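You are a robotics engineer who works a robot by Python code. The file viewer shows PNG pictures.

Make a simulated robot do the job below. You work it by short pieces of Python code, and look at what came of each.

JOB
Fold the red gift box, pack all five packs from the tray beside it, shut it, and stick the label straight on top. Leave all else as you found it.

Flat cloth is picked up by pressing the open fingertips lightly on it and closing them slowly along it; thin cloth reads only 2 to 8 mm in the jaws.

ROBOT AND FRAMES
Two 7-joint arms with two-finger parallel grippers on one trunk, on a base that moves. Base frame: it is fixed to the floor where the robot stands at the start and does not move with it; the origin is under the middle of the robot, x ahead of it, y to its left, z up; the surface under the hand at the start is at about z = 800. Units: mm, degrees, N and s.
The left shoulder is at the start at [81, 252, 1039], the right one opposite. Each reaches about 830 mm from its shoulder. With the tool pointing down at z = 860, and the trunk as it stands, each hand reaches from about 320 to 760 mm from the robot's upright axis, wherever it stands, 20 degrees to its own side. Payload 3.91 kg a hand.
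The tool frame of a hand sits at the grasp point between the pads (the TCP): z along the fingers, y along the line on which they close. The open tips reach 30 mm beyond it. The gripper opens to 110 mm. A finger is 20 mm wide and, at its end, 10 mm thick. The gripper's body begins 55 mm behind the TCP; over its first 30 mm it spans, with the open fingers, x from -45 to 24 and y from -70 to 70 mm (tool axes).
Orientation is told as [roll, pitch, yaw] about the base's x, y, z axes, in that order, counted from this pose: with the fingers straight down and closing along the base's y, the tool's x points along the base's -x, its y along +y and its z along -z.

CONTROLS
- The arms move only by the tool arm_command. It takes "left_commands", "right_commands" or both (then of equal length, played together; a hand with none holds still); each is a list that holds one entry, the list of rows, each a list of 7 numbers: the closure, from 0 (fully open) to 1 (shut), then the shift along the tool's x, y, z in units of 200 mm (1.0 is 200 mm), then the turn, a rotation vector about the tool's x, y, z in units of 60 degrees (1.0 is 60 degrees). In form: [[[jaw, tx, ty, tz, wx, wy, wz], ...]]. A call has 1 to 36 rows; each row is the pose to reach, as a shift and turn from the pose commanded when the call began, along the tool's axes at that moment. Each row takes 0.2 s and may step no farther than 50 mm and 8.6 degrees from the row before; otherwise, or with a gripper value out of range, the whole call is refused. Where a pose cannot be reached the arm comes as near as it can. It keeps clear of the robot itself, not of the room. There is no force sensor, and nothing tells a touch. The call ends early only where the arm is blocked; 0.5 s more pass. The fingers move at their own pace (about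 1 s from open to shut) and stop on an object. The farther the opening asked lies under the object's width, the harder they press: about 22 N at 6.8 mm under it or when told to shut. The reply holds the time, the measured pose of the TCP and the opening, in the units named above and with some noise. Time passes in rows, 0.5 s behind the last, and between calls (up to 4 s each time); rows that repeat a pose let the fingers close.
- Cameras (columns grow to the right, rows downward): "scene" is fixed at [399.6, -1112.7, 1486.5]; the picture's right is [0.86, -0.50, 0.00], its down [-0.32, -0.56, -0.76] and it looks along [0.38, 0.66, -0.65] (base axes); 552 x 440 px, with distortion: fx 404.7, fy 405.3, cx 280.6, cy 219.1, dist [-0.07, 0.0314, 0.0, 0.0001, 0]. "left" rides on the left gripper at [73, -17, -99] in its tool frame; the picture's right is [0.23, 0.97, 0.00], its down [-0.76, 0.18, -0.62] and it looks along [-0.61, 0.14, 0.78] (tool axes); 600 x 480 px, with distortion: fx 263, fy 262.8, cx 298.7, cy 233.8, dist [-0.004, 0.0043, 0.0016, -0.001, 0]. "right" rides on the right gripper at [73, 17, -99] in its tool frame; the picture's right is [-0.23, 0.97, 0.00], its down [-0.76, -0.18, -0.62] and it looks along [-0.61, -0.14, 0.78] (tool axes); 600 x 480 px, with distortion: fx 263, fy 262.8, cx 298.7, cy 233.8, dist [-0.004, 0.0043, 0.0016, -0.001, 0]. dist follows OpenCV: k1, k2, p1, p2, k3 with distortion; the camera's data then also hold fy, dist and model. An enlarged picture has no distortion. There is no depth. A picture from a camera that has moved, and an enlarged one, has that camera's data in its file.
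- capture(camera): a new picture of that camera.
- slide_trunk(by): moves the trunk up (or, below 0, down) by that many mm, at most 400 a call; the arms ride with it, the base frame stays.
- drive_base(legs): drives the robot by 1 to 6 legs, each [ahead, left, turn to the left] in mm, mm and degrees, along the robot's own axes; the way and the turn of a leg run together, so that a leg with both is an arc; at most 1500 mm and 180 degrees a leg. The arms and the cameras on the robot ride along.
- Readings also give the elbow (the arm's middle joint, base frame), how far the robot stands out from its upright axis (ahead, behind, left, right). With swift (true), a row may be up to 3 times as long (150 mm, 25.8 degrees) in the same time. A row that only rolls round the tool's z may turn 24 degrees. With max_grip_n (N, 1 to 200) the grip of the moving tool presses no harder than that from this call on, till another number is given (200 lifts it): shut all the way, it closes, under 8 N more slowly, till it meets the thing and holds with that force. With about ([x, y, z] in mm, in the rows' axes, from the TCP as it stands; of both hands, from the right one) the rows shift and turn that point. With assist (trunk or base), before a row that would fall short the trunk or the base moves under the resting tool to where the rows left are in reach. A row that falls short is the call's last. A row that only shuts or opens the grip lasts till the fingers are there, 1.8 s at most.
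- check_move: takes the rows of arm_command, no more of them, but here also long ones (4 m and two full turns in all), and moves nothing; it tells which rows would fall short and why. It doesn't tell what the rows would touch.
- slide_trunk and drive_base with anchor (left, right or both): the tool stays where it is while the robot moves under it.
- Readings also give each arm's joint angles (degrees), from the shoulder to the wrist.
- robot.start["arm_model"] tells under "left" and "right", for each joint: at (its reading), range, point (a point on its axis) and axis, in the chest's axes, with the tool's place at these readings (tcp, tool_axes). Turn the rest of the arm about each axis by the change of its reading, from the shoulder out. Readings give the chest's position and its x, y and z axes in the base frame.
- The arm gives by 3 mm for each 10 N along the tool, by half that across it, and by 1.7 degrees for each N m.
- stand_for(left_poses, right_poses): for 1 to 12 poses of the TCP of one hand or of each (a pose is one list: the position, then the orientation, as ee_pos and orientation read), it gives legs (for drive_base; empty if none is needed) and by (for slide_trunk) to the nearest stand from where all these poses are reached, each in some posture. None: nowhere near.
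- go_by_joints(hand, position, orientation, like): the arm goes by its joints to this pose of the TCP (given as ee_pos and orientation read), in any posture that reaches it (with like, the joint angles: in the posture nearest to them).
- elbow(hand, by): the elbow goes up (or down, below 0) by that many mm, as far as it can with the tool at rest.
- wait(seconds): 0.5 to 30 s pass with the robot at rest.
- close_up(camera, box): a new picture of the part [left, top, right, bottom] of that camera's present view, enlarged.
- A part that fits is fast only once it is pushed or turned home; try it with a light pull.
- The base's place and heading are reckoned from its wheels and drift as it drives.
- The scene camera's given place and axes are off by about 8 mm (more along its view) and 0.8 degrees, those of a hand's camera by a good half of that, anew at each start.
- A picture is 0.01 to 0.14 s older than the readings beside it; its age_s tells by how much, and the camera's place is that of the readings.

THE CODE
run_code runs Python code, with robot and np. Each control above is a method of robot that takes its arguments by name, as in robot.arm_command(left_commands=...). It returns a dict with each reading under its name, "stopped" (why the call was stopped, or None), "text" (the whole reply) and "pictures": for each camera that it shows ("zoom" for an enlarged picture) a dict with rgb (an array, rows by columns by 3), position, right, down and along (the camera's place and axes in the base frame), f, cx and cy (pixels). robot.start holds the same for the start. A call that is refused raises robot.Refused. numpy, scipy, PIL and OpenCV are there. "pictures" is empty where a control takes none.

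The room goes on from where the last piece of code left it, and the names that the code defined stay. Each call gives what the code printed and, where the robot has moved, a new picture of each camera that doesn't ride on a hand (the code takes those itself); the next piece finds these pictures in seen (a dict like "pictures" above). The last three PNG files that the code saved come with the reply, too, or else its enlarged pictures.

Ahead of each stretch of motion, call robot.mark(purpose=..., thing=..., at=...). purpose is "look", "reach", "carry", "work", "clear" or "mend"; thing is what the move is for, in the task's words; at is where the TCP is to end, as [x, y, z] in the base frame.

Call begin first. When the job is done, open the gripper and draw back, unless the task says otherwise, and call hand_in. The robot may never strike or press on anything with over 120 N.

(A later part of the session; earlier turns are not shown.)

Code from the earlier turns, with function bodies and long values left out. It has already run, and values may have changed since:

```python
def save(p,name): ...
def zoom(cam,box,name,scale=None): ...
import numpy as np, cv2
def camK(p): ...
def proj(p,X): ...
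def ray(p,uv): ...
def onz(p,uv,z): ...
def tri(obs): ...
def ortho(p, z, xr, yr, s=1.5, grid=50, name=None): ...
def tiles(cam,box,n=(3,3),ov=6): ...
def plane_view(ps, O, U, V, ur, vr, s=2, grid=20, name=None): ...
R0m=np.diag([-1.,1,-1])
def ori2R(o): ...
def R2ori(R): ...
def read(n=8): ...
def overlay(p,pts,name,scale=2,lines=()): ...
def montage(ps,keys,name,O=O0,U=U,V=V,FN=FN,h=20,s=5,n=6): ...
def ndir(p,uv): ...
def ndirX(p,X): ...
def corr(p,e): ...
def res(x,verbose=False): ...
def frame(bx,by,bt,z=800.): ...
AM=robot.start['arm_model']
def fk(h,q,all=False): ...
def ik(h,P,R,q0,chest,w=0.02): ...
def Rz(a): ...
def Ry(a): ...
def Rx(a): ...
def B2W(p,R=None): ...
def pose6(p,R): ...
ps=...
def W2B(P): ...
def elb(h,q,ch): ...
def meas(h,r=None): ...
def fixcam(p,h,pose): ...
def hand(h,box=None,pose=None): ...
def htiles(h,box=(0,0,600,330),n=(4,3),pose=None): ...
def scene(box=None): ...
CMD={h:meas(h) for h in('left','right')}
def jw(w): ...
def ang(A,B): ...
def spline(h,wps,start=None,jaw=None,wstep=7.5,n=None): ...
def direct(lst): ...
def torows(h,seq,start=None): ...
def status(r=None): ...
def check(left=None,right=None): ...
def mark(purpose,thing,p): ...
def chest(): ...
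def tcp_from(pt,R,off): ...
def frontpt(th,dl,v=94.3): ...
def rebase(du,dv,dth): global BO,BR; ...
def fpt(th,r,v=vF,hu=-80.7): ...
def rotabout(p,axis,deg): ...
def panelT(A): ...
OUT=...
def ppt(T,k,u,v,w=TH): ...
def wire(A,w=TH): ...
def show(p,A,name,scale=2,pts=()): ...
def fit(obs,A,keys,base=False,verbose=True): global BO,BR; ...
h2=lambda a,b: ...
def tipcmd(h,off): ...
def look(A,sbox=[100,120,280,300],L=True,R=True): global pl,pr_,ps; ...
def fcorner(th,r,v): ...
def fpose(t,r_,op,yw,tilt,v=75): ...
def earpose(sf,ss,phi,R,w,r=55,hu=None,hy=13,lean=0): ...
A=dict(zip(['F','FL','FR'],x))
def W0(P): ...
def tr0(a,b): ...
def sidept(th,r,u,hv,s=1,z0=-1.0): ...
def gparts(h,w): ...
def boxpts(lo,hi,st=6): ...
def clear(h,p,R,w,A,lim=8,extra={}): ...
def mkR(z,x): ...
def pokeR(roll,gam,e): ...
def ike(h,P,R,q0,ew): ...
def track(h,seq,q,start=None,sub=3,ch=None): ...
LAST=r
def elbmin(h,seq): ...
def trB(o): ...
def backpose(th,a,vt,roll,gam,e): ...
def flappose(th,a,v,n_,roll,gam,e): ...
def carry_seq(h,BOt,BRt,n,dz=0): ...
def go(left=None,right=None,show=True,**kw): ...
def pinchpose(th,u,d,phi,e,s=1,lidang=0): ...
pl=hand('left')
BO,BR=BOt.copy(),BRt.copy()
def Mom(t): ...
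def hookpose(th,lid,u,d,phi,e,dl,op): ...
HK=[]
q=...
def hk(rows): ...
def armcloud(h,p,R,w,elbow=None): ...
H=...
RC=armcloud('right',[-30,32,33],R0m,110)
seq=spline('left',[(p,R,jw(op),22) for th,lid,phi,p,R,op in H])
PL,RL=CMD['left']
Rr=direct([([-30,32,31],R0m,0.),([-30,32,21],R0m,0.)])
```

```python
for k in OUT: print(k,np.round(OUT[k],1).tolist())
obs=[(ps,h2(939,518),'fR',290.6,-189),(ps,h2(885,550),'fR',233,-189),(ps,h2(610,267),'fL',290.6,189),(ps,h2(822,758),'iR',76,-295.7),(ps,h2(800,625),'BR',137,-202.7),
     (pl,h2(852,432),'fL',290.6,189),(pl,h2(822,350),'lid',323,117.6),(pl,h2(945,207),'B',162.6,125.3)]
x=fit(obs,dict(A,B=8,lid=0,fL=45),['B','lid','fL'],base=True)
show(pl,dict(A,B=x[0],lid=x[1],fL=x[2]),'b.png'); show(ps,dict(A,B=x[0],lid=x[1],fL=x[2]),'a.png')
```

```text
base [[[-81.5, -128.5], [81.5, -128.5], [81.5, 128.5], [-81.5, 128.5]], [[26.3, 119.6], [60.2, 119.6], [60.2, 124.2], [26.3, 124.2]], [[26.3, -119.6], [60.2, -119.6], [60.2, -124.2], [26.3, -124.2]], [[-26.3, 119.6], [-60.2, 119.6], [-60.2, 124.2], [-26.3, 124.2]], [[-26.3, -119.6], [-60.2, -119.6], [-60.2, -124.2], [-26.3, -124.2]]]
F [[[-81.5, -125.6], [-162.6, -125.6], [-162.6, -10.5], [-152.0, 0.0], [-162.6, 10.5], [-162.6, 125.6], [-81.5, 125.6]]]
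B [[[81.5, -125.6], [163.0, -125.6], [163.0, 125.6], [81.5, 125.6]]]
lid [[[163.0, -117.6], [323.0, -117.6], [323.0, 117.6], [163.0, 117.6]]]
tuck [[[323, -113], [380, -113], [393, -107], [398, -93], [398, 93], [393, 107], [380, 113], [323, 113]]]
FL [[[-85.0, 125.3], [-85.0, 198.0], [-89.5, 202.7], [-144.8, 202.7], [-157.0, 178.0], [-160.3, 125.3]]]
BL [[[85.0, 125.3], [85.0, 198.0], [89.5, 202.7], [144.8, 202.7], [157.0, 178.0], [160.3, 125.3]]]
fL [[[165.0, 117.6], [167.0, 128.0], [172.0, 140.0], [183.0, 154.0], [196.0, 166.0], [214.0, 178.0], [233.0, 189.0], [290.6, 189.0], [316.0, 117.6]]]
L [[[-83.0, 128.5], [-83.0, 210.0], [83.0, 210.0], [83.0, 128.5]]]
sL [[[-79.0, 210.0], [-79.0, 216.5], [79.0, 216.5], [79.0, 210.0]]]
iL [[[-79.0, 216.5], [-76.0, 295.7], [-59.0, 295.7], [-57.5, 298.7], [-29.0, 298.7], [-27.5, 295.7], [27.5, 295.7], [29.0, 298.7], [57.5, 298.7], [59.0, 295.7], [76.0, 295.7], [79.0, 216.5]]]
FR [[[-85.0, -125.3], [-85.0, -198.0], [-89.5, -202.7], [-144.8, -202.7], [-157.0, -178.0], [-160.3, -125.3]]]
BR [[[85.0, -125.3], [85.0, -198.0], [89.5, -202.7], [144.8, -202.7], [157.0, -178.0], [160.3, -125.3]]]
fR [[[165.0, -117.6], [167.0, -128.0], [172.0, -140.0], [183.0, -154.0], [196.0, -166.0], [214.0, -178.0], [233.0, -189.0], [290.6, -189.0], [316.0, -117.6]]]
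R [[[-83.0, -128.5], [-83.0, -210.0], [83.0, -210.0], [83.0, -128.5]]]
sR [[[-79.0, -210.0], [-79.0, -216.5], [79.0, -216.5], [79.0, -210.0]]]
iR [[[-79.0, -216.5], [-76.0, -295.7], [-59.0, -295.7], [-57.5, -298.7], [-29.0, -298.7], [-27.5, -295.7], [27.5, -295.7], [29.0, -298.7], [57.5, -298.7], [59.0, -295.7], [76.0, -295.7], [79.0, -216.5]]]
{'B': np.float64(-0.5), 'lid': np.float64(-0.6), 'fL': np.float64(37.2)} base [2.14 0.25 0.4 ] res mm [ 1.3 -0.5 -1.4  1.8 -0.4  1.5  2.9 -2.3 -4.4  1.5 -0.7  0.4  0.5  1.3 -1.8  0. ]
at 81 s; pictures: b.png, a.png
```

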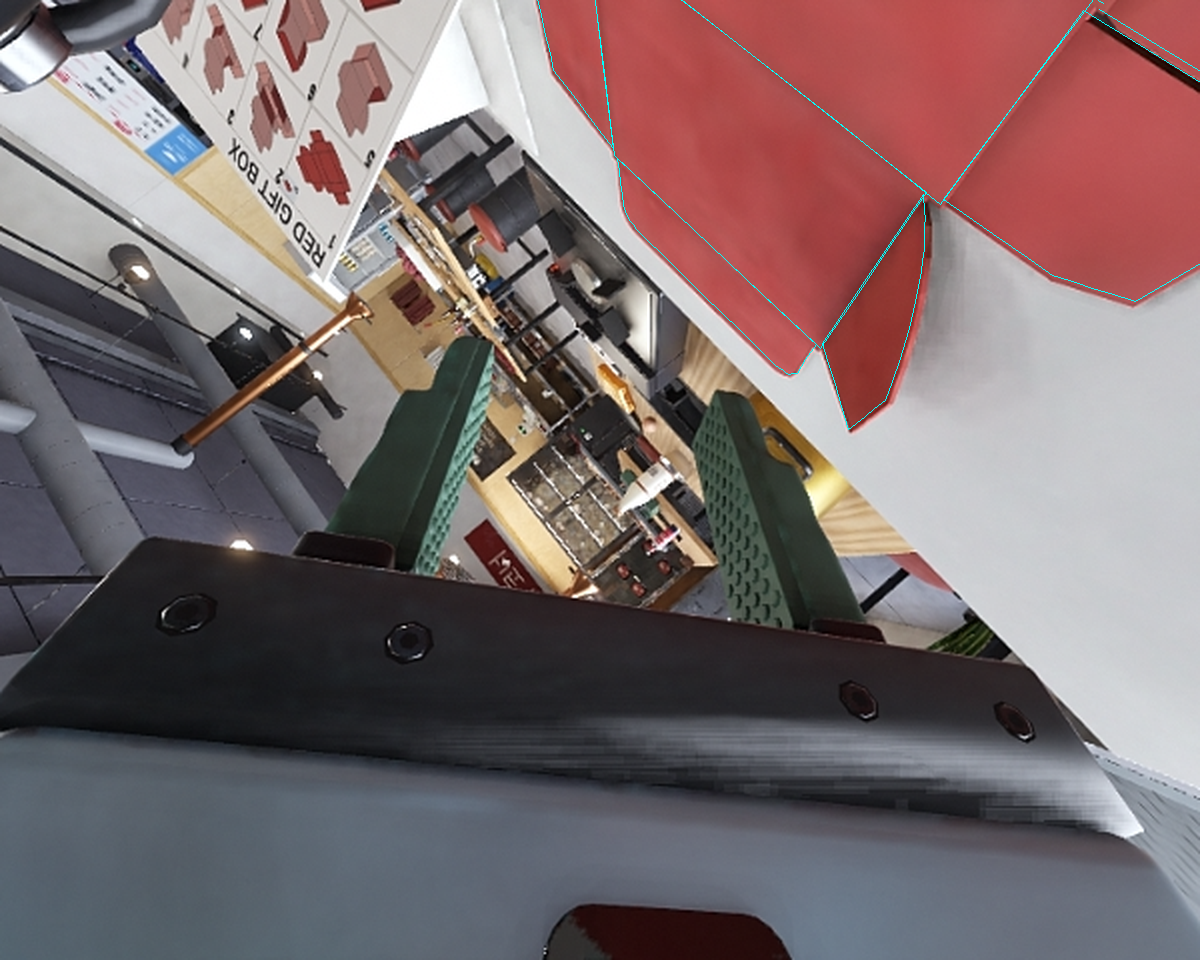

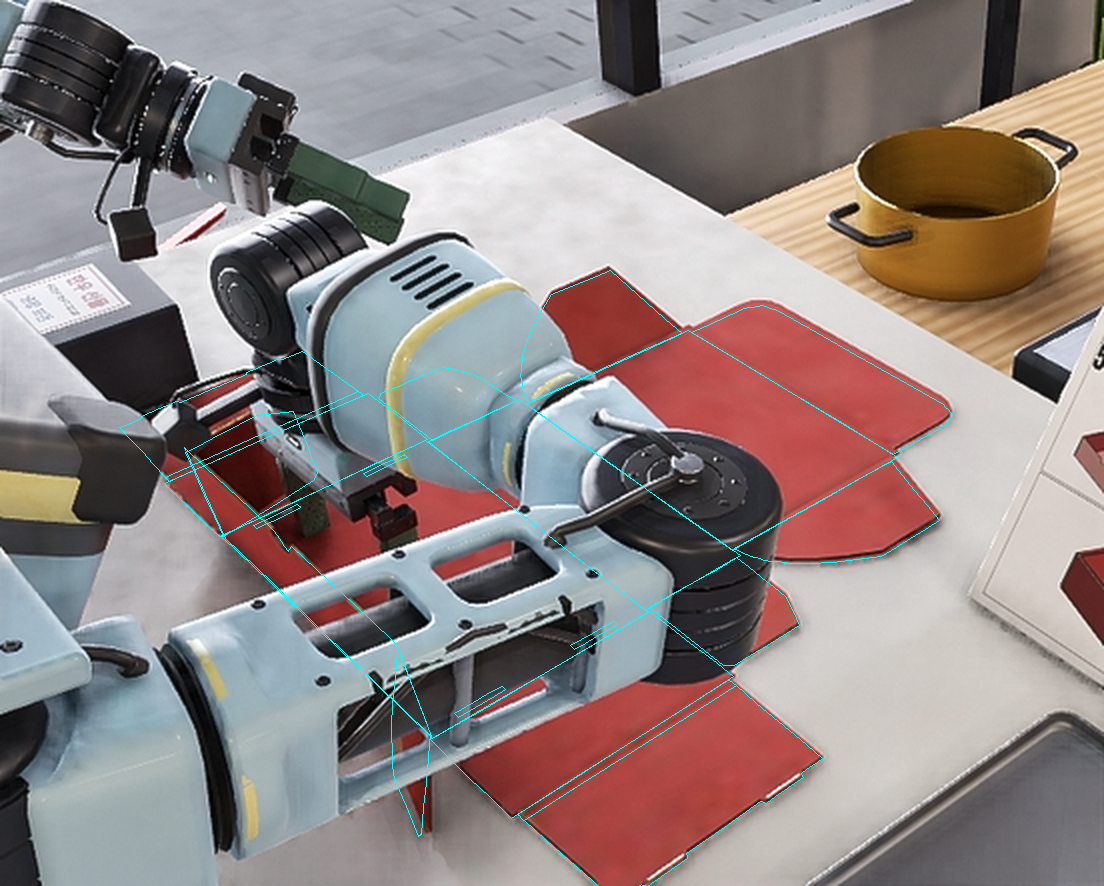

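```python
rebase(1.6,0.3,0.3)
A.update(B=0,lid=0,fL=37)
RC=armcloud('right',W2B(meas('right')[0]),R0m,110)
def pinchlift(e0,e1,ph1,u=240,d=36,top=76):
    out=[]
    for th in [0,8,18,30,42,54,66,top]:
        lid=max(0,0.47*Mom(th)-2); f=th/top; e=e0+(e1-e0)*f; phi=37+(ph1-37)*f
        p,R=pinchpose(th,u,d,phi,e,1,lid); out.append((th,lid,phi,p,R))
    return out
for e0,e1,ph1 in [(-18,-18,37),(-10,-10,37),(0,0,37),(-10,-10,15),(0,0,15),(-5,5,25),(0,0,60)]:
    H=pinchlift(e0,e1,ph1); th,lid,phi,p,R=H[0]
    pre=p-R[:,2]*45
    s1=spline('left',[(pre+[-25,5,60],R,jw(25),40),(pre,R,jw(20),30),(p,R,jw(18),18)])
    s2=spline('left',[(p,R,1.,24) for th,lid,phi,p,R in H[1:]],start=s1[-1][:2],jaw=1.)
    t=track('left',s1+s2,LAST['left_joint angles'],sub=1); q=np.array([a[0] for a in t]); el=np.array([a[1] for a in t])
    print((e0,e1,ph1),len(s1),len(s2),'at pinch',q[len(s1)-1].round(0),el[len(s1)-1].round(0),'end',q[-1].round(0),el[-1].round(0),'\n   min',q.min(0).round(0),'max',q.max(0).round(0),'elbmin',el[:,2].min().round(0))
    th,lid,phi,p,R=H[-1]; print('   ',p.round(0),clear('left',p,R,3,dict(A,B=th,lid=lid,fL=phi),lim=25,extra={'R':RC}))
```

```text
(-18, -18, 37) 10 13 at pinch [ 122.   48. -103.   85.  -43.   34. -163.] [-80. 475. 225.] end [ 130.   68. -132.  129.  -97.  -51. -172.] [-172.  547.  235.] 
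   min [ 122.   48. -133.   85. -102.  -51. -172.] max [ 146.   68. -102.  129.  -43.   39. -105.] elbmin 225.0
    [ 57. 169. 144.] {'tip/fL': 0.3, 'fing/fL': 0.3, 'cam/table': 8.2, 'cam/L': 8.6, 'cam/sL': 6.0, 'cam/iL': 6.0, 'brkt/table': 22.7, 'brkt/iL': 20.4, 'wrist/holder': -44.9, 'wrist/table': 6.7, 'wrist/iL': 13.5}
(-10, -10, 37) 10 13 at pinch [ 122.   44. -102.   76.  -36.   46. -169.] [-65. 457. 224.] end [ 141.   70. -140.  133.  -91.  -43. -172.] [-186.  553.  259.] 
   min [ 120.   44. -140.   75.  -98.  -43. -172.] max [ 147.   70.  -96.  133.  -35.   52. -109.] elbmin 224.0
    [ 56. 170. 148.] {'tip/fL': 0.3, 'fing/fL': 0.3, 'cam/table': 24.8, 'cam/iL': 22.4, 'wrist/holder': -22.7}
(0, 0, 37) 11 13 at pinch [ 119.   38.  -97.   62.  -35.   63. -172.] [-45. 426. 212.] end [  52.   71.  -32.  136. -160.    3. -136.] [-257.  558.  129.] 
   min [  52.   38. -110.   60. -160.    3. -172.] max [ 148.   74.  -32.  136.  -31.   67. -110.] elbmin 129.0
    [ 55. 170. 154.] {'tip/fL': 0.3, 'fing/fL': 0.3, 'brkt/holder': 22.8, 'wrist/holder': 17.4}
(-10, -10, 15) 10 13 at pinch [ 122.   44. -102.   76.  -36.   46. -169.] [-65. 457. 224.] end [  54.   -3.   24.  114.  -85.   95. -172.] [-189.  244.  -64.] 
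   min [  51.   -3. -111.   75.  -98.   28. -172.] max [ 147.   67.   24.  128.  -35.   95. -109.] elbmin -66.0
    [ 78. 181. 150.] {'tip/fL': 0.3, 'fing/fL': 0.3, 'wrist/holder': -16.2}
(0, 0, 15) 11 13 at pinch [ 119.   38.  -97.   62.  -35.   63. -172.] [-45. 426. 212.] end [  53.   10.   16.  117.  -85.   87. -172.] [-191.  314.  -59.] 
   min [  53.   10. -110.   60.  -96.   28. -172.] max [ 148.   67.   16.  128.  -31.   87. -110.] elbmin -59.0
    [ 78. 181. 156.] {'tip/fL': 0.3, 'fing/fL': 0.3, 'cam/holder': 24.6, 'wrist/holder': 24.9}
(-5, 5, 25) 10 13 at pinch [ 121.   42. -101.   70.  -34.   54. -172.] [-55. 443. 221.] end [  45.   35.    2.  128.  -85.   56. -172.] [-241.  439.  -23.] 
   min [  45.   35. -111.   68.  -95.   28. -172.] max [ 148.   67.    2.  128.  -33.   59. -111.] elbmin -23.0
    [ 67. 177. 157.] {'tip/fL': 0.3, 'fing/fL': 0.3, 'cam/holder': 13.0, 'brkt/holder': 18.5}
(0, 0, 60) 11 14 at pinch [ 119.   38.  -97.   62.  -35.   63. -172.] [-45. 426. 212.] end [  77.   70.  -73.  144. -164.   65.  -87.] [-218.  552.  143.] 
   min [  77.   38. -118.   60. -164.   18. -172.] max [148.  70. -73. 144. -31.  67. -87.] elbmin 143.0
    [ 38. 151. 152.] {'tip/fL': 0.3, 'fing/fL': 0.3, 'body/R': 21.6, 'wrist/holder': 17.4}
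at 81 s; pictures: none, as the robot has not moved
```

```python
def pinchlift(e0,e1,ph1,u=243,d=36,d1=26,top=64,dl=6):
    out=[]
    for th in np.array([0,8,18,30,42,54,64])*top/64:
        lid=max(0,0.47*Mom(th)-3); f=th/top; e=e0+(e1-e0)*f; phi=37+(ph1-37)*f
        p,R=pinchpose(th,u,d+(d1-d)*f,phi,e,1,lid); R=R@Rz(-dl*min(1,3*f)); out.append((th,lid,phi,p,R))
    return out
for e0,e1,ph1 in [(-16,22,37),(-16,30,37),(-16,25,20),(-16,25,50),(-12,35,45)]:
    H=pinchlift(e0,e1,ph1); th,lid,phi,p,R=H[0]
    pre=p-R[:,2]*45
    s1=spline('left',[(pre+[-25,5,60],R,jw(25),40),(pre,R,jw(20),30),(p,R,jw(18),18)])
    s2=spline('left',[(p,R,1.,24) for th,lid,phi,p,R in H[1:]],start=s1[-1][:2],jaw=1.)
    t=track('left',s1+s2,LAST['left_joint angles'],sub=1); q=np.array([a[0] for a in t]); el=np.array([a[1] for a in t])
    print((e0,e1,ph1),len(s1),len(s2),'at pinch',q[len(s1)-1].round(0),el[len(s1)-1].round(0),'end',q[-1].round(0),el[-1].round(0),'\n   min',q.min(0).round(0),'max',q.max(0).round(0),'elbmin',el[:,2].min().round(0))
    for th,lid,phi,p,R in H[-3:]: print('   ',p.round(0),clear('left',p,R,5,dict(A,B=th,lid=lid,fL=phi),lim=30,extra={'R':RC}))
```

```text
(-16, 22, 37) 10 9 at pinch [ 121.   47. -102.   82.  -41.   37. -165.] [-75. 469. 224.] end [ 138.   69. -103.  127.  -89.   25. -161.] [-176.  547.  270.] 
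   min [ 121.   47. -111.   82. -101.   25. -172.] max [ 146.   69.  -96.  128.  -40.   43. -107.] elbmin 224.0
    [163. 165. 145.] {'tip/lid': 26.7, 'tip/fL': 0.2, 'fing/fL': 0.2, 'clamp/fL': 25.9}
    [131. 163. 162.] {'tip/lid': 23.6, 'tip/fL': 0.2, 'fing/fL': 0.2, 'clamp/fL': 20.5, 'body/fL': 30.0}
    [101. 161. 170.] {'tip/lid': 21.0, 'tip/fL': 0.2, 'fing/fL': 0.2, 'clamp/fL': 15.3, 'body/fL': 24.1, 'block/fL': 26.9}
(-16, 30, 37) 10 9 at pinch [ 121.   47. -102.   82.  -41.   37. -165.] [-75. 469. 224.] end [ 139.   66. -100.  124.  -83.   36. -163.] [-162.  538.  279.] 
   min [ 121.   47. -111.   82. -101.   27. -172.] max [ 146.   68.  -95.  128.  -40.   43. -107.] elbmin 224.0
    [165. 164. 147.] {'tip/lid': 25.8, 'tip/fL': 0.2, 'fing/fL': 0.2, 'clamp/fL': 23.4}
    [133. 162. 165.] {'tip/lid': 22.5, 'tip/fL': 0.2, 'fing/fL': 0.2, 'clamp/fL': 16.3, 'body/fL': 25.1, 'block/fL': 27.9}
    [103. 159. 173.] {'tip/lid': 19.7, 'tip/fL': 0.2, 'fing/fL': 0.2, 'clamp/fL': 9.2, 'body/fL': 20.7, 'block/fL': 24.3}
(-16, 25, 20) 10 10 at pinch [ 121.   47. -102.   82.  -41.   37. -165.] [-75. 469. 224.] end [  82.   52.  -31.  112.  -77.   64. -172.] [-142.  499.  114.] 
   min [  82.   47. -111.   82. -101.   27. -172.] max [ 146.   68.  -31.  128.  -39.   64. -107.] elbmin 114.0
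    [171. 171. 140.] {'tip/lid': 26.4, 'tip/fL': 0.2, 'fing/fL': 0.3, 'clamp/fL': 25.1}
    [143. 169. 158.] {'tip/lid': 23.2, 'tip/fL': 0.3, 'fing/fL': 0.2, 'clamp/fL': 19.0, 'body/fL': 27.9}
    [116. 168. 169.] {'tip/lid': 20.5, 'tip/fL': 0.2, 'fing/fL': 0.2, 'clamp/fL': 13.1, 'body/fL': 22.5, 'block/fL': 25.5}
(-16, 25, 50) 10 9 at pinch [ 121.   47. -102.   82.  -41.   37. -165.] [-75. 469. 224.] end [ 159.   62. -123.  134. -120.   30. -116.] [-167.  530.  329.] 
   min [ 121.   47. -124.   82. -120.   23. -166.] max [ 159.   68. -102.  134.  -40.   43. -107.] elbmin 224.0
    [158. 159. 150.] {'tip/lid': 26.4, 'tip/fL': 0.2, 'fing/fL': 0.3, 'clamp/fL': 25.1}
    [124. 155. 166.] {'tip/lid': 23.2, 'tip/fL': 0.3, 'fing/fL': 0.2, 'clamp/fL': 19.0, 'body/fL': 27.9}
    [ 93. 152. 173.] {'tip/lid': 20.5, 'tip/fL': 0.2, 'fing/fL': 0.2, 'clamp/fL': 13.1, 'body/fL': 22.5, 'block/fL': 25.5}
(-12, 35, 45) 10 9 at pinch [ 121.   45. -102.   77.  -37.   43. -168.] [-68. 460. 224.] end [ 157.   60. -116.  126.  -90.   37. -144.] [-156.  522.  331.] 
   min [ 121.   45. -116.   77.  -98.   28. -171.] max [ 157.   67. -102.  128.  -37.   49. -108.] elbmin 224.0
    [163. 160. 151.] {'tip/lid': 25.0, 'tip/fL': 0.3, 'fing/fL': 0.3, 'clamp/fL': 20.7, 'body/fL': 29.6}
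    [130. 157. 168.] {'tip/lid': 21.7, 'tip/fL': 0.2, 'fing/fL': 0.3, 'clamp/fL': 12.7, 'body/fL': 22.9, 'block/fL': 26.0}
    [ 99. 153. 176.] {'tip/lid': 19.0, 'tip/fL': 0.2, 'fing/fL': 0.2, 'clamp/fL': 6.4, 'body/fL': 19.3, 'block/fL': 24.8}
at 81 s; pictures: none, as the robot has not moved
```

```python
def pathclear(h,seq,A,lim=6,extra={},every=1):
    worst={}
    for i,(P,R,j) in enumerate(seq):
        if i%every: continue
        p,Rb=BR.T@(P-BO),BR.T@R
        for k,v in clear(h,p,Rb,110*(1-j),A,lim,extra).items():
            if v<worst.get(k,(99,0))[0]: worst[k]=(v,i)
    return worst
H=pinchlift(-18,27,44,u=243,d=38,d1=26,top=64,dl=7); th,lid,phi,p,R=H[0]
pre=p-R[:,2]*48
s1=spline('left',[(pre+[-30,5,55],R,jw(28),42),(pre,R,jw(20),28),(p,R,jw(20),18)])
print(len(s1),pathclear('left',s1,A,8,{'R':RC}))
s2=[(s1[-1][0],s1[-1][1],jw(5.5))]+spline('left',[(p,R,jw(5.5),20) for th,lid,phi,p,R in H[1:]],start=s1[-1][:2],jaw=jw(5.5))
elbmin('left',s1+s2); rr=check(left=s1+s2)
```

```text
10 {'tip/fL': (2.7, 7), 'fing/fL': (6.4, 8), 'tip/table': (6.2, 9)}
elbow min w 226.0 end [-169.  535.  313.] q min [ 122.   48. -117.   84. -102.   27. -168.] max [ 154.   68. -102.  129.  -42.   39. -106.]
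every row is in reach
at 81 s; pictures: scene
```

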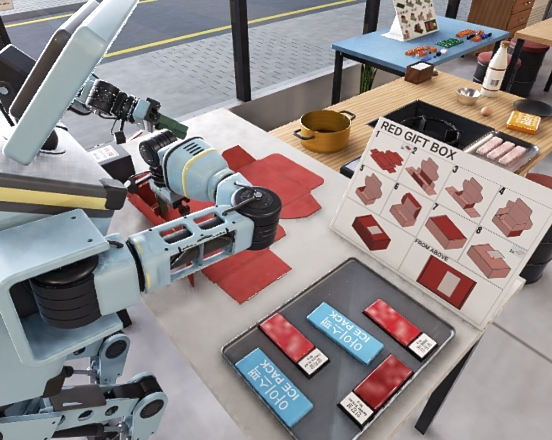

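```python
th,lid,phi,p,R=H[0]
pre=p-R[:,2]*60
s1=spline('left',[(pre+[-28,3,50],R,jw(28),42),(pre,R,jw(20),28),(p,R,jw(20),20)])
print(len(s1),pathclear('left',s1,A,8,{'R':RC}))
mark('mend','red gift box',p)
r=go(left=s1)
pl=hand('left'); show(pl,A,'b.png')
```

```text
10 {'tip/fL': (1.9, 8), 'tip/table': (6.2, 9)}
["left joints allow a turn about the tool's z of: [20.0, -360.0]"]
left at [234.8 172.3  42.6] err [1.1 1.6 1.4] rot [ 0.1 -0.1 -0. ] w 20.1 q [ 116.   49.  -94.   84.  -51.   37. -158.] elb [-80. 479. 207.]
right at [-32.   32.2  31.6] err [-0.5  0.3 10.6] rot [-0.  -0.3  0.1] w 108.1 q [115.   7. -85. 109.  83. -97. 100.] elb [ -11. -272.  190.]
t 84.6 stopped None chest [257.0, -384.7, 1050.3]
at 85 s; pictures: scene, b.png
```

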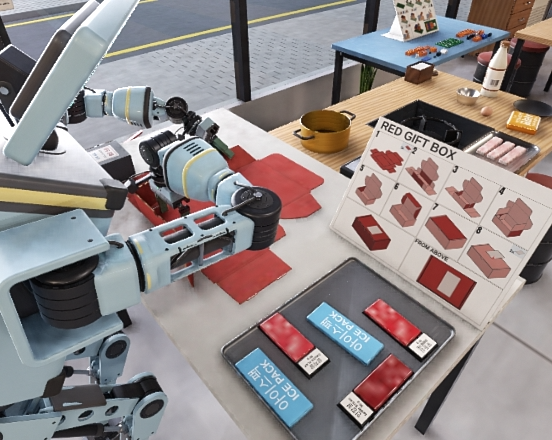

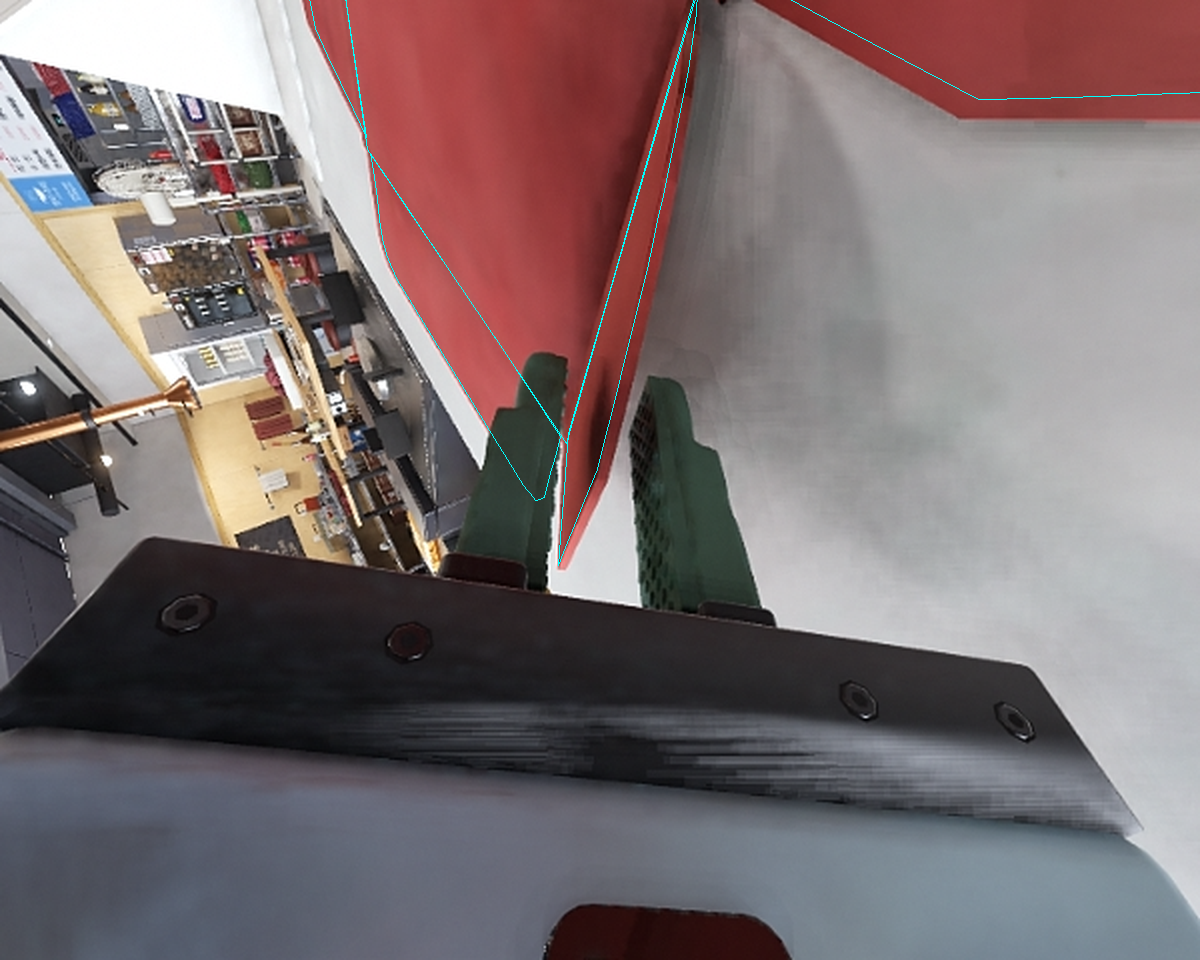

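```python
P_,R_=CMD['left']
s2=[(P_,R_,jw(3))]+spline('left',[(p,R,jw(3),19) for th,lid,phi,p,R in H[1:]],jaw=jw(3))
elbmin('left',s2)
mark('work','red gift box',H[-1][3])
r=go(left=s2)
A.update(B=64,lid=H[-1][1],fL=44)
look(A,sbox=[100,60,350,280],R=False)
```

```text
elbow min w 205.0 end [-164.  541.  277.] q min [ 116.   49. -100.   84. -102.   33. -163.] max [ 139.   66.  -92.  129.  -51.   38. -141.]
["left joints allow a turn about the tool's z of: [30.0, -310.0]"]
left at [ 98.3 159.  173.7] err [0.7 3.5 0.7] rot [-0.1 -0.3  0.4] w 5.5 q [ 139.   67. -100.  130. -103.   36. -140.] elb [-164.  541.  277.]
right at [-31.6  32.1  31.6] err [-0.2  0.2 10.6] rot [-0.  -0.3  0.1] w 108.2 q [114.   8. -85. 109.  83. -96. 100.] elb [ -12. -274.  193.]
t 87.7 stopped None chest [257.4, -385.0, 1052.2]
at 88 s; pictures: scene, a.png, b.png
```

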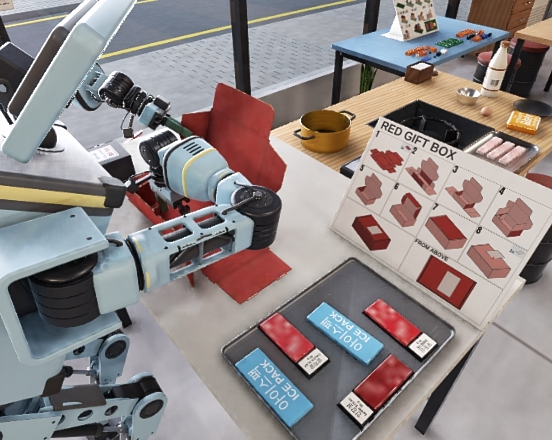

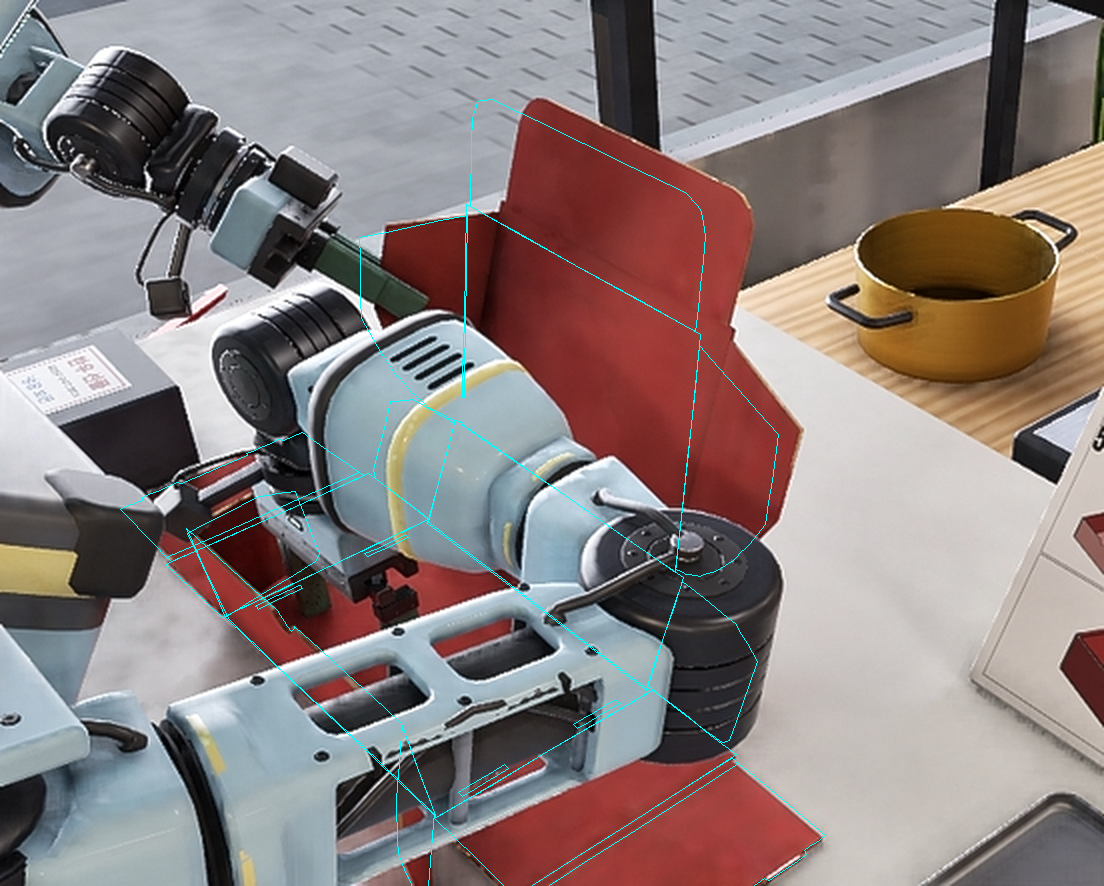

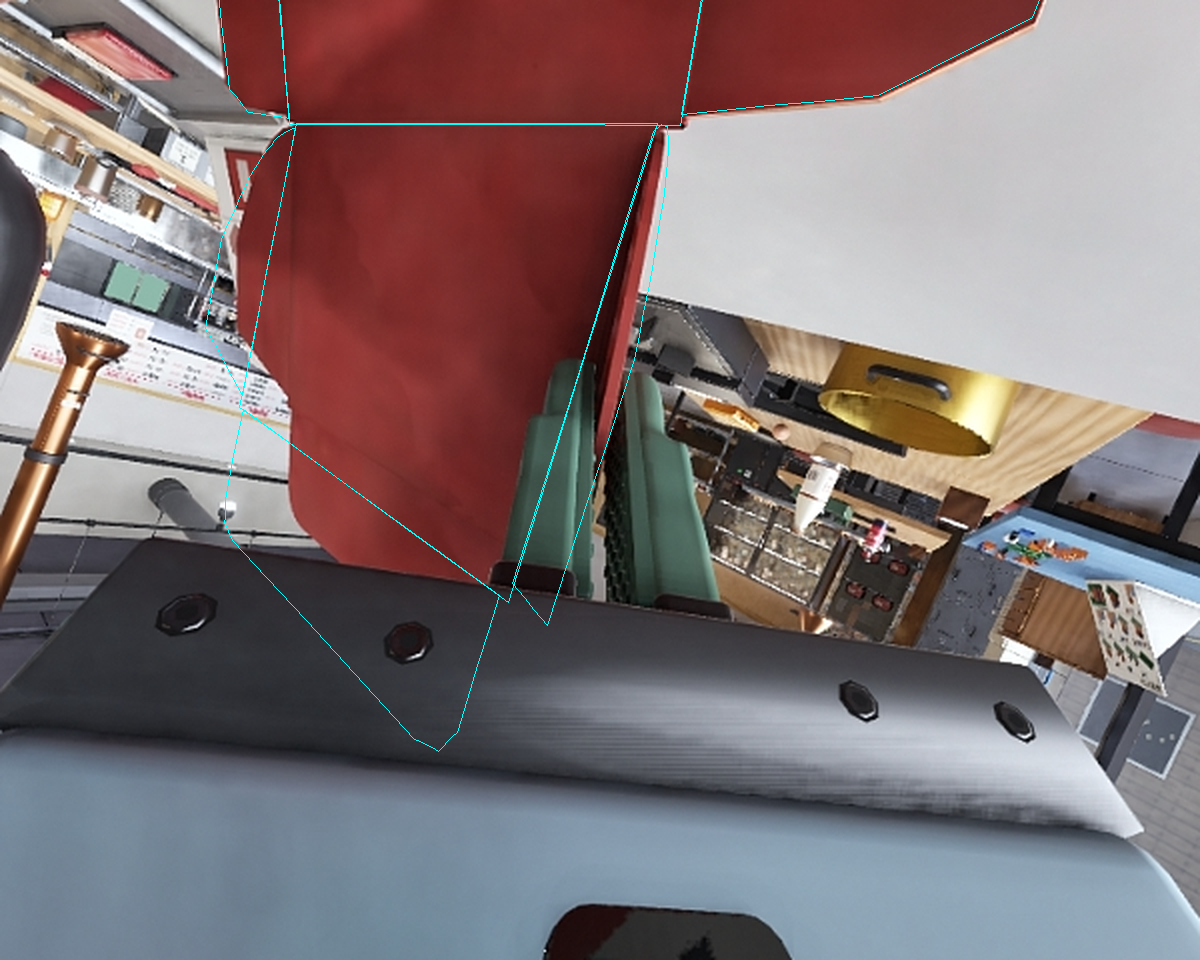

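```python
x=fit([(ps,h2(803,429),'fR',290.6,-189),(ps,h2(735,328),'lid',323,-117.6),(ps,h2(500,203),'lid',323,117.6),(ps,h2(385,225),'fL',290.6,189),(pl,h2(686,122),'B',163,125.3),(pl,h2(880,98),'BL',157,178)],A,['B','lid','fL'])
A19=dict(A,B=19,lid=-2.5,fL=38)
BP=[(20,188,99,18,17,-12),(33,176,98,31,9,-4),(48,155,98,47,0,8),(64,128,99,62,-8,18),(78,100,101,75,-13,25),(90,77,104,83,-16,29),(105,68,106,86,-15,32),(120,66,107,88,-14,33),(135,66,107,89,-13,34),(147,66,107,90,-13,35)]
pe,Re=backpose(14.5,188,99,18,17,-12)
ppre=pe-Re[:,2]*95
down=[(p,R,jw(3),26) for th,lid,phi,p,R in H[5:2:-1]]
pr,Rr_=pinchpose(19,243,36,40,-5,1,-1); Rr_=Rr_@Rz(-4)
sA=spline('left',down+[(pr,Rr_,jw(10),26),(pr-Rr_[:,2]*52,Rr_,jw(22),28),(ppre+[0,0,8],Re,1.0,30)])
print(len(sA)); 
sB=spline('left',[(pe,Re,1.,25)],start=sA[-1][:2],jaw=1.)
print(pathclear('left',sA[7:]+sB,A19,8,{'R':RC}))
sC=spline('left',[backpose(*b)+(1.,16) for b in BP],start=sB[-1][:2],jaw=1.)
t=track('left',sA+sB+sC,LAST['left_joint angles'],sub=1)
for i,a in enumerate(t): print(i,W2B((sA+sB+sC)[i][0]).round(0),a[0].round(0),a[1].round(0))
```

```text
{'B': np.float64(63.2), 'lid': np.float64(7.7), 'fL': np.float64(47.8)} base [] res mm [ 0.9  0.2 -0.7  1.1 -0.6 -0.3  1.1  0.7 -1.6  1.4 -0.3 -0.3]
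21
{'tip/lid': (7.1, 16), 'tip/fL': (7.2, 16), 'body/table': (6.4, 17), 'block/table': (1.5, 17), 'wrist/table': (5.2, 17)}
0 [122. 158. 167.] [ 137.   64. -100.  122.  -90.   33. -149.] [-154.  534.  277.]
1 [146. 161. 157.] [ 134.   62. -100.  115.  -78.   31. -156.] [-141.  527.  271.]
2 [167. 163. 144.] [ 131.   60.  -98.  109.  -69.   32. -161.] [-129.  519.  261.]
3 [186. 165. 127.] [ 127.   58.  -97.  103.  -61.   32. -164.] [-118.  511.  250.]
4 [205. 165. 108.] [ 124.   54.  -96.   96.  -56.   35. -164.] [-102.  498.  242.]
5 [218. 167.  92.] [ 123.   51.  -96.   90.  -52.   40. -163.] [-90. 486. 236.]
6 [214. 185. 104.] [ 124.   53.  -95.   90.  -50.   42. -163.] [-99. 495. 240.]
7 [205. 207. 122.] [ 126.   57.  -94.   92.  -49.   45. -164.] [-115.  509.  247.]
8 [205. 210. 122.] [ 125.   57.  -94.   90.  -46.   47. -161.] [-114.  508.  245.]
9 [206. 212. 122.] [ 124.   57.  -94.   88.  -43.   48. -157.] [-114.  508.  243.]
10 [206. 214. 122.] [ 124.   57.  -94.   87.  -39.   49. -153.] [-113.  507.  240.]
11 [207. 216. 121.] [ 123.   56.  -94.   86.  -36.   49. -150.] [-112.  507.  238.]
12 [208. 217. 119.] [ 122.   56.  -94.   85.  -33.   50. -146.] [-112.  506.  235.]
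13 [209. 218. 117.] [ 121.   56.  -94.   84.  -29.   50. -142.] [-112.  506.  231.]
14 [210. 219. 113.] [ 120.   56.  -94.   83.  -26.   50. -138.] [-111.  506.  228.]
15 [212. 219. 109.] [ 119.   56.  -94.   82.  -23.   50. -134.] [-111.  505.  223.]
16 [214. 219. 103.] [ 118.   56.  -94.   81.  -20.   49. -131.] [-111.  504.  219.]
17 [216. 219.  96.] [ 116.   55.  -95.   80.  -16.   49. -127.] [-110.  503.  213.]
18 [219. 219.  88.] [ 115.   55.  -95.   79.  -13.   48. -124.] [-109.  501.  207.]
19 [222. 218.  78.] [ 113.   54.  -95.   78.  -10.   47. -121.] [-108.  499.  200.]
20 [226. 217.  65.] [ 111.   54.  -95.   77.   -6.   46. -118.] [-106.  496.  192.]
21 [233. 195.  58.] [ 110.   51.  -95.   76.   -6.   44. -118.] [-95. 484. 187.]
22 [240. 173.  51.] [ 110.   48.  -94.   75.   -6.   42. -119.] [-84. 471. 181.]
23 [246. 151.  44.] [ 109.   45.  -94.   73.   -6.   41. -119.] [-73. 457. 175.]
24 [253. 128.  37.] [ 108.   41.  -94.   71.   -6.   39. -119.] [-62. 441. 170.]
25 [258. 131.  52.] [ 110.   41.  -95.   71.   -6.   40. -117.] [-60. 441. 178.]
26 [257. 131.  66.] [ 110.   41.  -93.   70.   -6.   43. -120.] [-60. 441. 179.]
27 [247. 130.  79.] [ 109.   42.  -90.   70.   -6.   47. -126.] [-62. 443. 176.]
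28 [236. 129.  91.] [ 108.   42.  -88.   70.   -6.   51. -131.] [-64. 444. 173.]
29 [224. 129. 100.] [ 109.   42.  -87.   70.   -8.   56. -135.] [-63. 444. 175.]
30 [211. 128. 108.] [ 109.   42.  -86.   70.   -9.   61. -139.] [-62. 443. 178.]
31 [197. 127. 114.] [ 110.   42.  -86.   70.  -11.   65. -143.] [-61. 443. 180.]
32 [182. 126. 117.] [ 111.   42.  -86.   72.  -13.   68. -146.] [-61. 445. 185.]
33 [167. 125. 120.] [ 112.   43.  -86.   74.  -16.   70. -149.] [-62. 447. 190.]
34 [151. 124. 120.] [ 113.   43.  -86.   76.  -19.   71. -152.] [-64. 451. 195.]
35 [136. 123. 116.] [ 114.   45.  -87.   80.  -22.   71. -154.] [-68. 457. 199.]
36 [122. 123. 110.] [ 115.   46.  -88.   84.  -26.   70. -157.] [-71. 462. 203.]
37 [109. 122. 101.] [ 115.   47.  -88.   87.  -29.   69. -158.] [-75. 467. 206.]
38 [ 96. 123.  93.] [ 116.   49.  -89.   92.  -33.   66. -158.] [-82. 475. 209.]
39 [ 81. 123.  87.] [ 117.   51.  -91.   97.  -36.   63. -157.] [-91. 485. 213.]
40 [ 67. 124.  81.] [ 117.   53.  -92.  102.  -39.   59. -156.] [-101.  495.  214.]
41 [ 54. 124.  73.] [ 117.   55.  -93.  106.  -41.   56. -155.] [-109.  502.  215.]
42 [ 43. 123.  62.] [ 116.   56.  -94.  109.  -44.   54. -154.] [-113.  506.  214.]
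at 88 s; pictures: none, as the robot has not moved
```

```python
pe,Re=backpose(16,188,99,18,20,-12)
ppre=pe-Re[:,2]*95
sA=spline('left',down+[(pr,Rr_,jw(10),26),(pr-Rr_[:,2]*52,Rr_,jw(22),28),(ppre,Re,1.0,30)])
print(pathclear('left',sA[7:],A19,10,{'R':RC}))
mark('reach','red gift box',ppre)
r=go(left=sA)
A.update(A19)
look(A,sbox=[120,80,370,300],R=False)
```

```text
{}
["left joints allow a turn about the tool's z of: [80.0, -310.0]"]
left at [225.1 216.   69.3] err [-0.9 -0.3  1.4] rot [-0.2  0.1 -0. ] w 0.1 q [ 112.   54.  -94.   79.  -11.   44. -113.] elb [-109.  500.  194.]
right at [-31.7  32.1  31.6] err [-0.3  0.3 10.6] rot [-0.  -0.4  0. ] w 108.2 q [115.   8. -85. 109.  83. -97. 100.] elb [ -12. -276.  191.]
t 92.4 stopped None chest [257.3, -385.7, 1050.0]
at 92 s; pictures: scene, a.png, b.png
```

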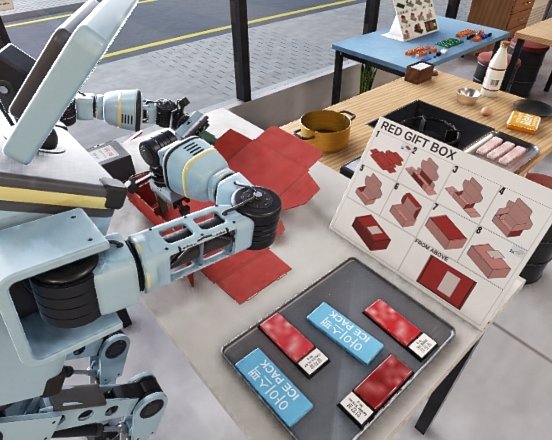

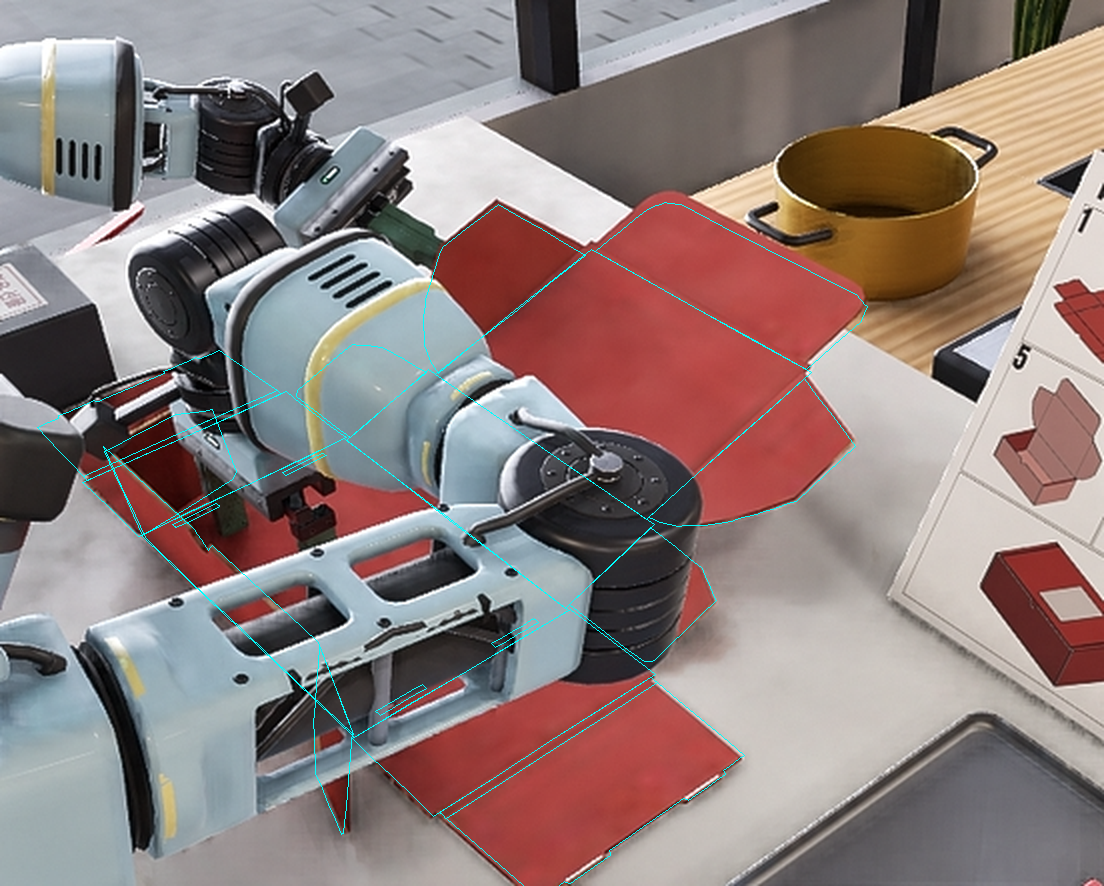

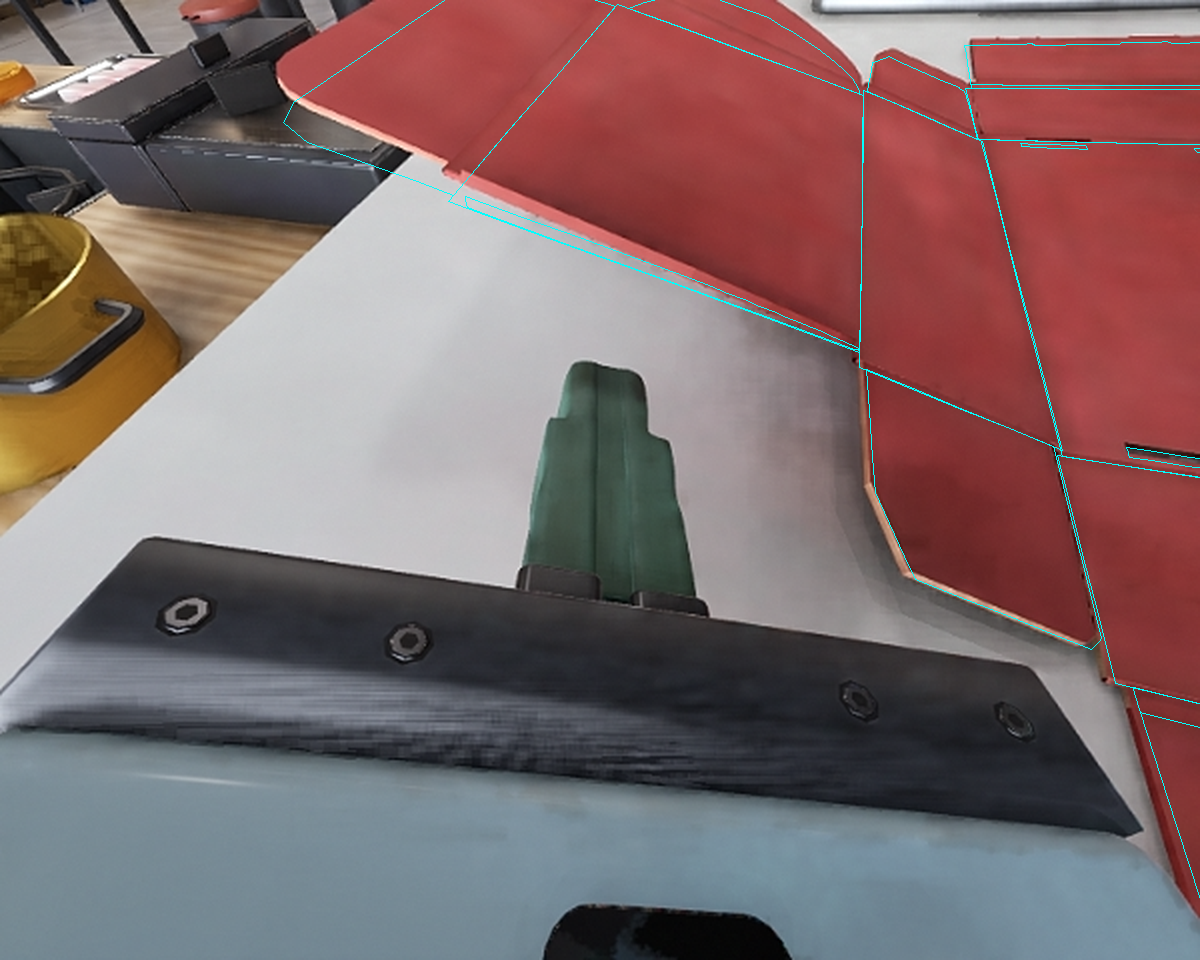

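```python
A.update(B=20,lid=-1,fL=37)
BP=[(21,188,99,19,17,-12),(33,176,98,31,9,-4),(48,155,98,47,0,8),(64,128,99,62,-8,18),(78,100,101,75,-13,25),(90,77,104,83,-16,29),(105,68,106,86,-15,32),(120,66,107,88,-14,33),(135,66,107,89,-13,34),(146,66,107,90,-13,35)]
pe,Re=backpose(16.5,188,99,18,19,-12)
sB=spline('left',[(pe,Re,1.,25)],jaw=1.)
print(pathclear('left',sB,A,10,{'R':RC}))
for b in BP:
    th,a=b[:2]; lid=max(0,(a-81.5)/a)*Mom(th); Bv=th-lid*max(0,(a-81.5)/a)
    if th>97: lid=min(0,97-th-(th-97)*0.3)
    p,R=backpose(*b); print(th,round(Bv),round(lid),p.round(0),clear('left',p,R,0,dict(A,B=Bv,lid=lid),lim=12,extra={'R':RC}))
```

```text
{'tip/lid': (7.7, 2), 'tip/fL': (7.7, 2), 'fing/lid': (7.1, 3), 'fing/fL': (7.1, 3), 'body/fL': (4.9, 3)}
21 14 12 [258. 131.  61.] {'tip/lid': -1.4, 'tip/fL': -1.3, 'fing/lid': 1.8, 'fing/fL': -0.9, 'clamp/fL': 9.0, 'body/fL': -2.3}
33 25 16 [236. 129.  90.] {'tip/lid': -0.7, 'tip/fL': -0.9, 'fing/lid': 3.2, 'fing/fL': 0.6, 'body/fL': 10.9}
48 40 16 [198. 127. 114.] {'tip/lid': -0.9, 'tip/fL': -0.4, 'fing/lid': 4.0, 'fing/fL': 3.1}
64 59 15 [157. 125. 121.] {'tip/lid': -0.3, 'tip/fL': 2.6, 'fing/lid': 6.7, 'fing/fL': 6.7}
78 76 8 [124. 123. 111.] {'tip/lid': -0.4, 'tip/fL': 4.0, 'fing/lid': 8.7, 'fing/fL': 8.7}
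90 90 0 [103. 122.  96.] {'tip/B': 0.4, 'tip/lid': 0.5, 'tip/BL': 9.2, 'tip/fL': 4.8, 'fing/B': 8.0, 'fing/lid': 9.6, 'fing/BL': 8.1, 'fing/fL': 9.6, 'body/BL': 10.4}
105 105 -10 [ 84. 123.  88.] {'tip/B': 0.1, 'tip/lid': 4.4, 'tip/BL': 8.5, 'tip/fL': 8.9, 'fing/B': 9.4, 'fing/BL': 8.8, 'body/BL': 9.0}
120 120 -30 [ 67. 124.  81.] {'tip/B': 0.9, 'tip/lid': 8.1, 'tip/BL': 9.2, 'tip/fL': 11.9, 'fing/B': 10.6, 'fing/BL': 9.7, 'body/BL': 8.5}
135 135 -49 [ 53. 124.  72.] {'tip/B': 1.0, 'tip/lid': 10.5, 'tip/BL': 10.1, 'fing/B': 11.2, 'fing/BL': 10.2, 'body/BL': 8.1, 'cam/fL': 10.0}
146 146 -64 [ 44. 123.  63.] {'tip/B': 0.8, 'tip/BL': 10.7, 'tip/lid': 11.2, 'fing/B': 11.6, 'fing/BL': 10.8, 'body/BL': 8.7, 'cam/fL': 7.0}
at 92 s; pictures: none, as the robot has not moved
```

```python
BP[0]=(22,186,100,20,15,-11)
s=spline('left',[(pe,Re,1.,25)]+[backpose(*b)+(1.,17) for b in BP[:7]],jaw=1.)
print(len(s)); elbmin('left',s)
mark('work','red gift box',backpose(*BP[6])[0])
PRc=W2B(CMD['right'][0]); 
r=go(left=s,right=direct([([PRc[0],PRc[1],18],BR.T@CMD['right'][1],0.)]))
A.update(B=104,lid=-10)
look(A,sbox=[100,60,350,280],R=False)
```

```text
17
elbow min w 166.0 end [-91. 483. 204.] q min [ 107.   42.  -94.   70.  -37.   38. -157.] max [ 114.   51.  -82.   96.   -9.   72. -114.]
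["left joints allow a turn about the tool's z of: [20.0, -360.0]", "right joints allow a turn about the tool's z of: [70.0, -270.0]"]
left at [ 83.9 123.6  92.7] err [-0.1  0.5  4.3] rot [-0.5 -0.4 -0.1] w 0.1 q [ 114.   51.  -87.   96.  -37.   64. -156.] elb [-89. 487. 205.]
right at [-31.7  32.1  31.6] err [-0.3  0.3 13.6] rot [-0.  -0.4  0.2] w 108.2 q [114.   8. -85. 109.  82. -96. 100.] elb [ -10. -273.  192.]
t 96.2 stopped None chest [256.8, -384.7, 1052.0]
at 96 s; pictures: scene, a.png, b.png
```

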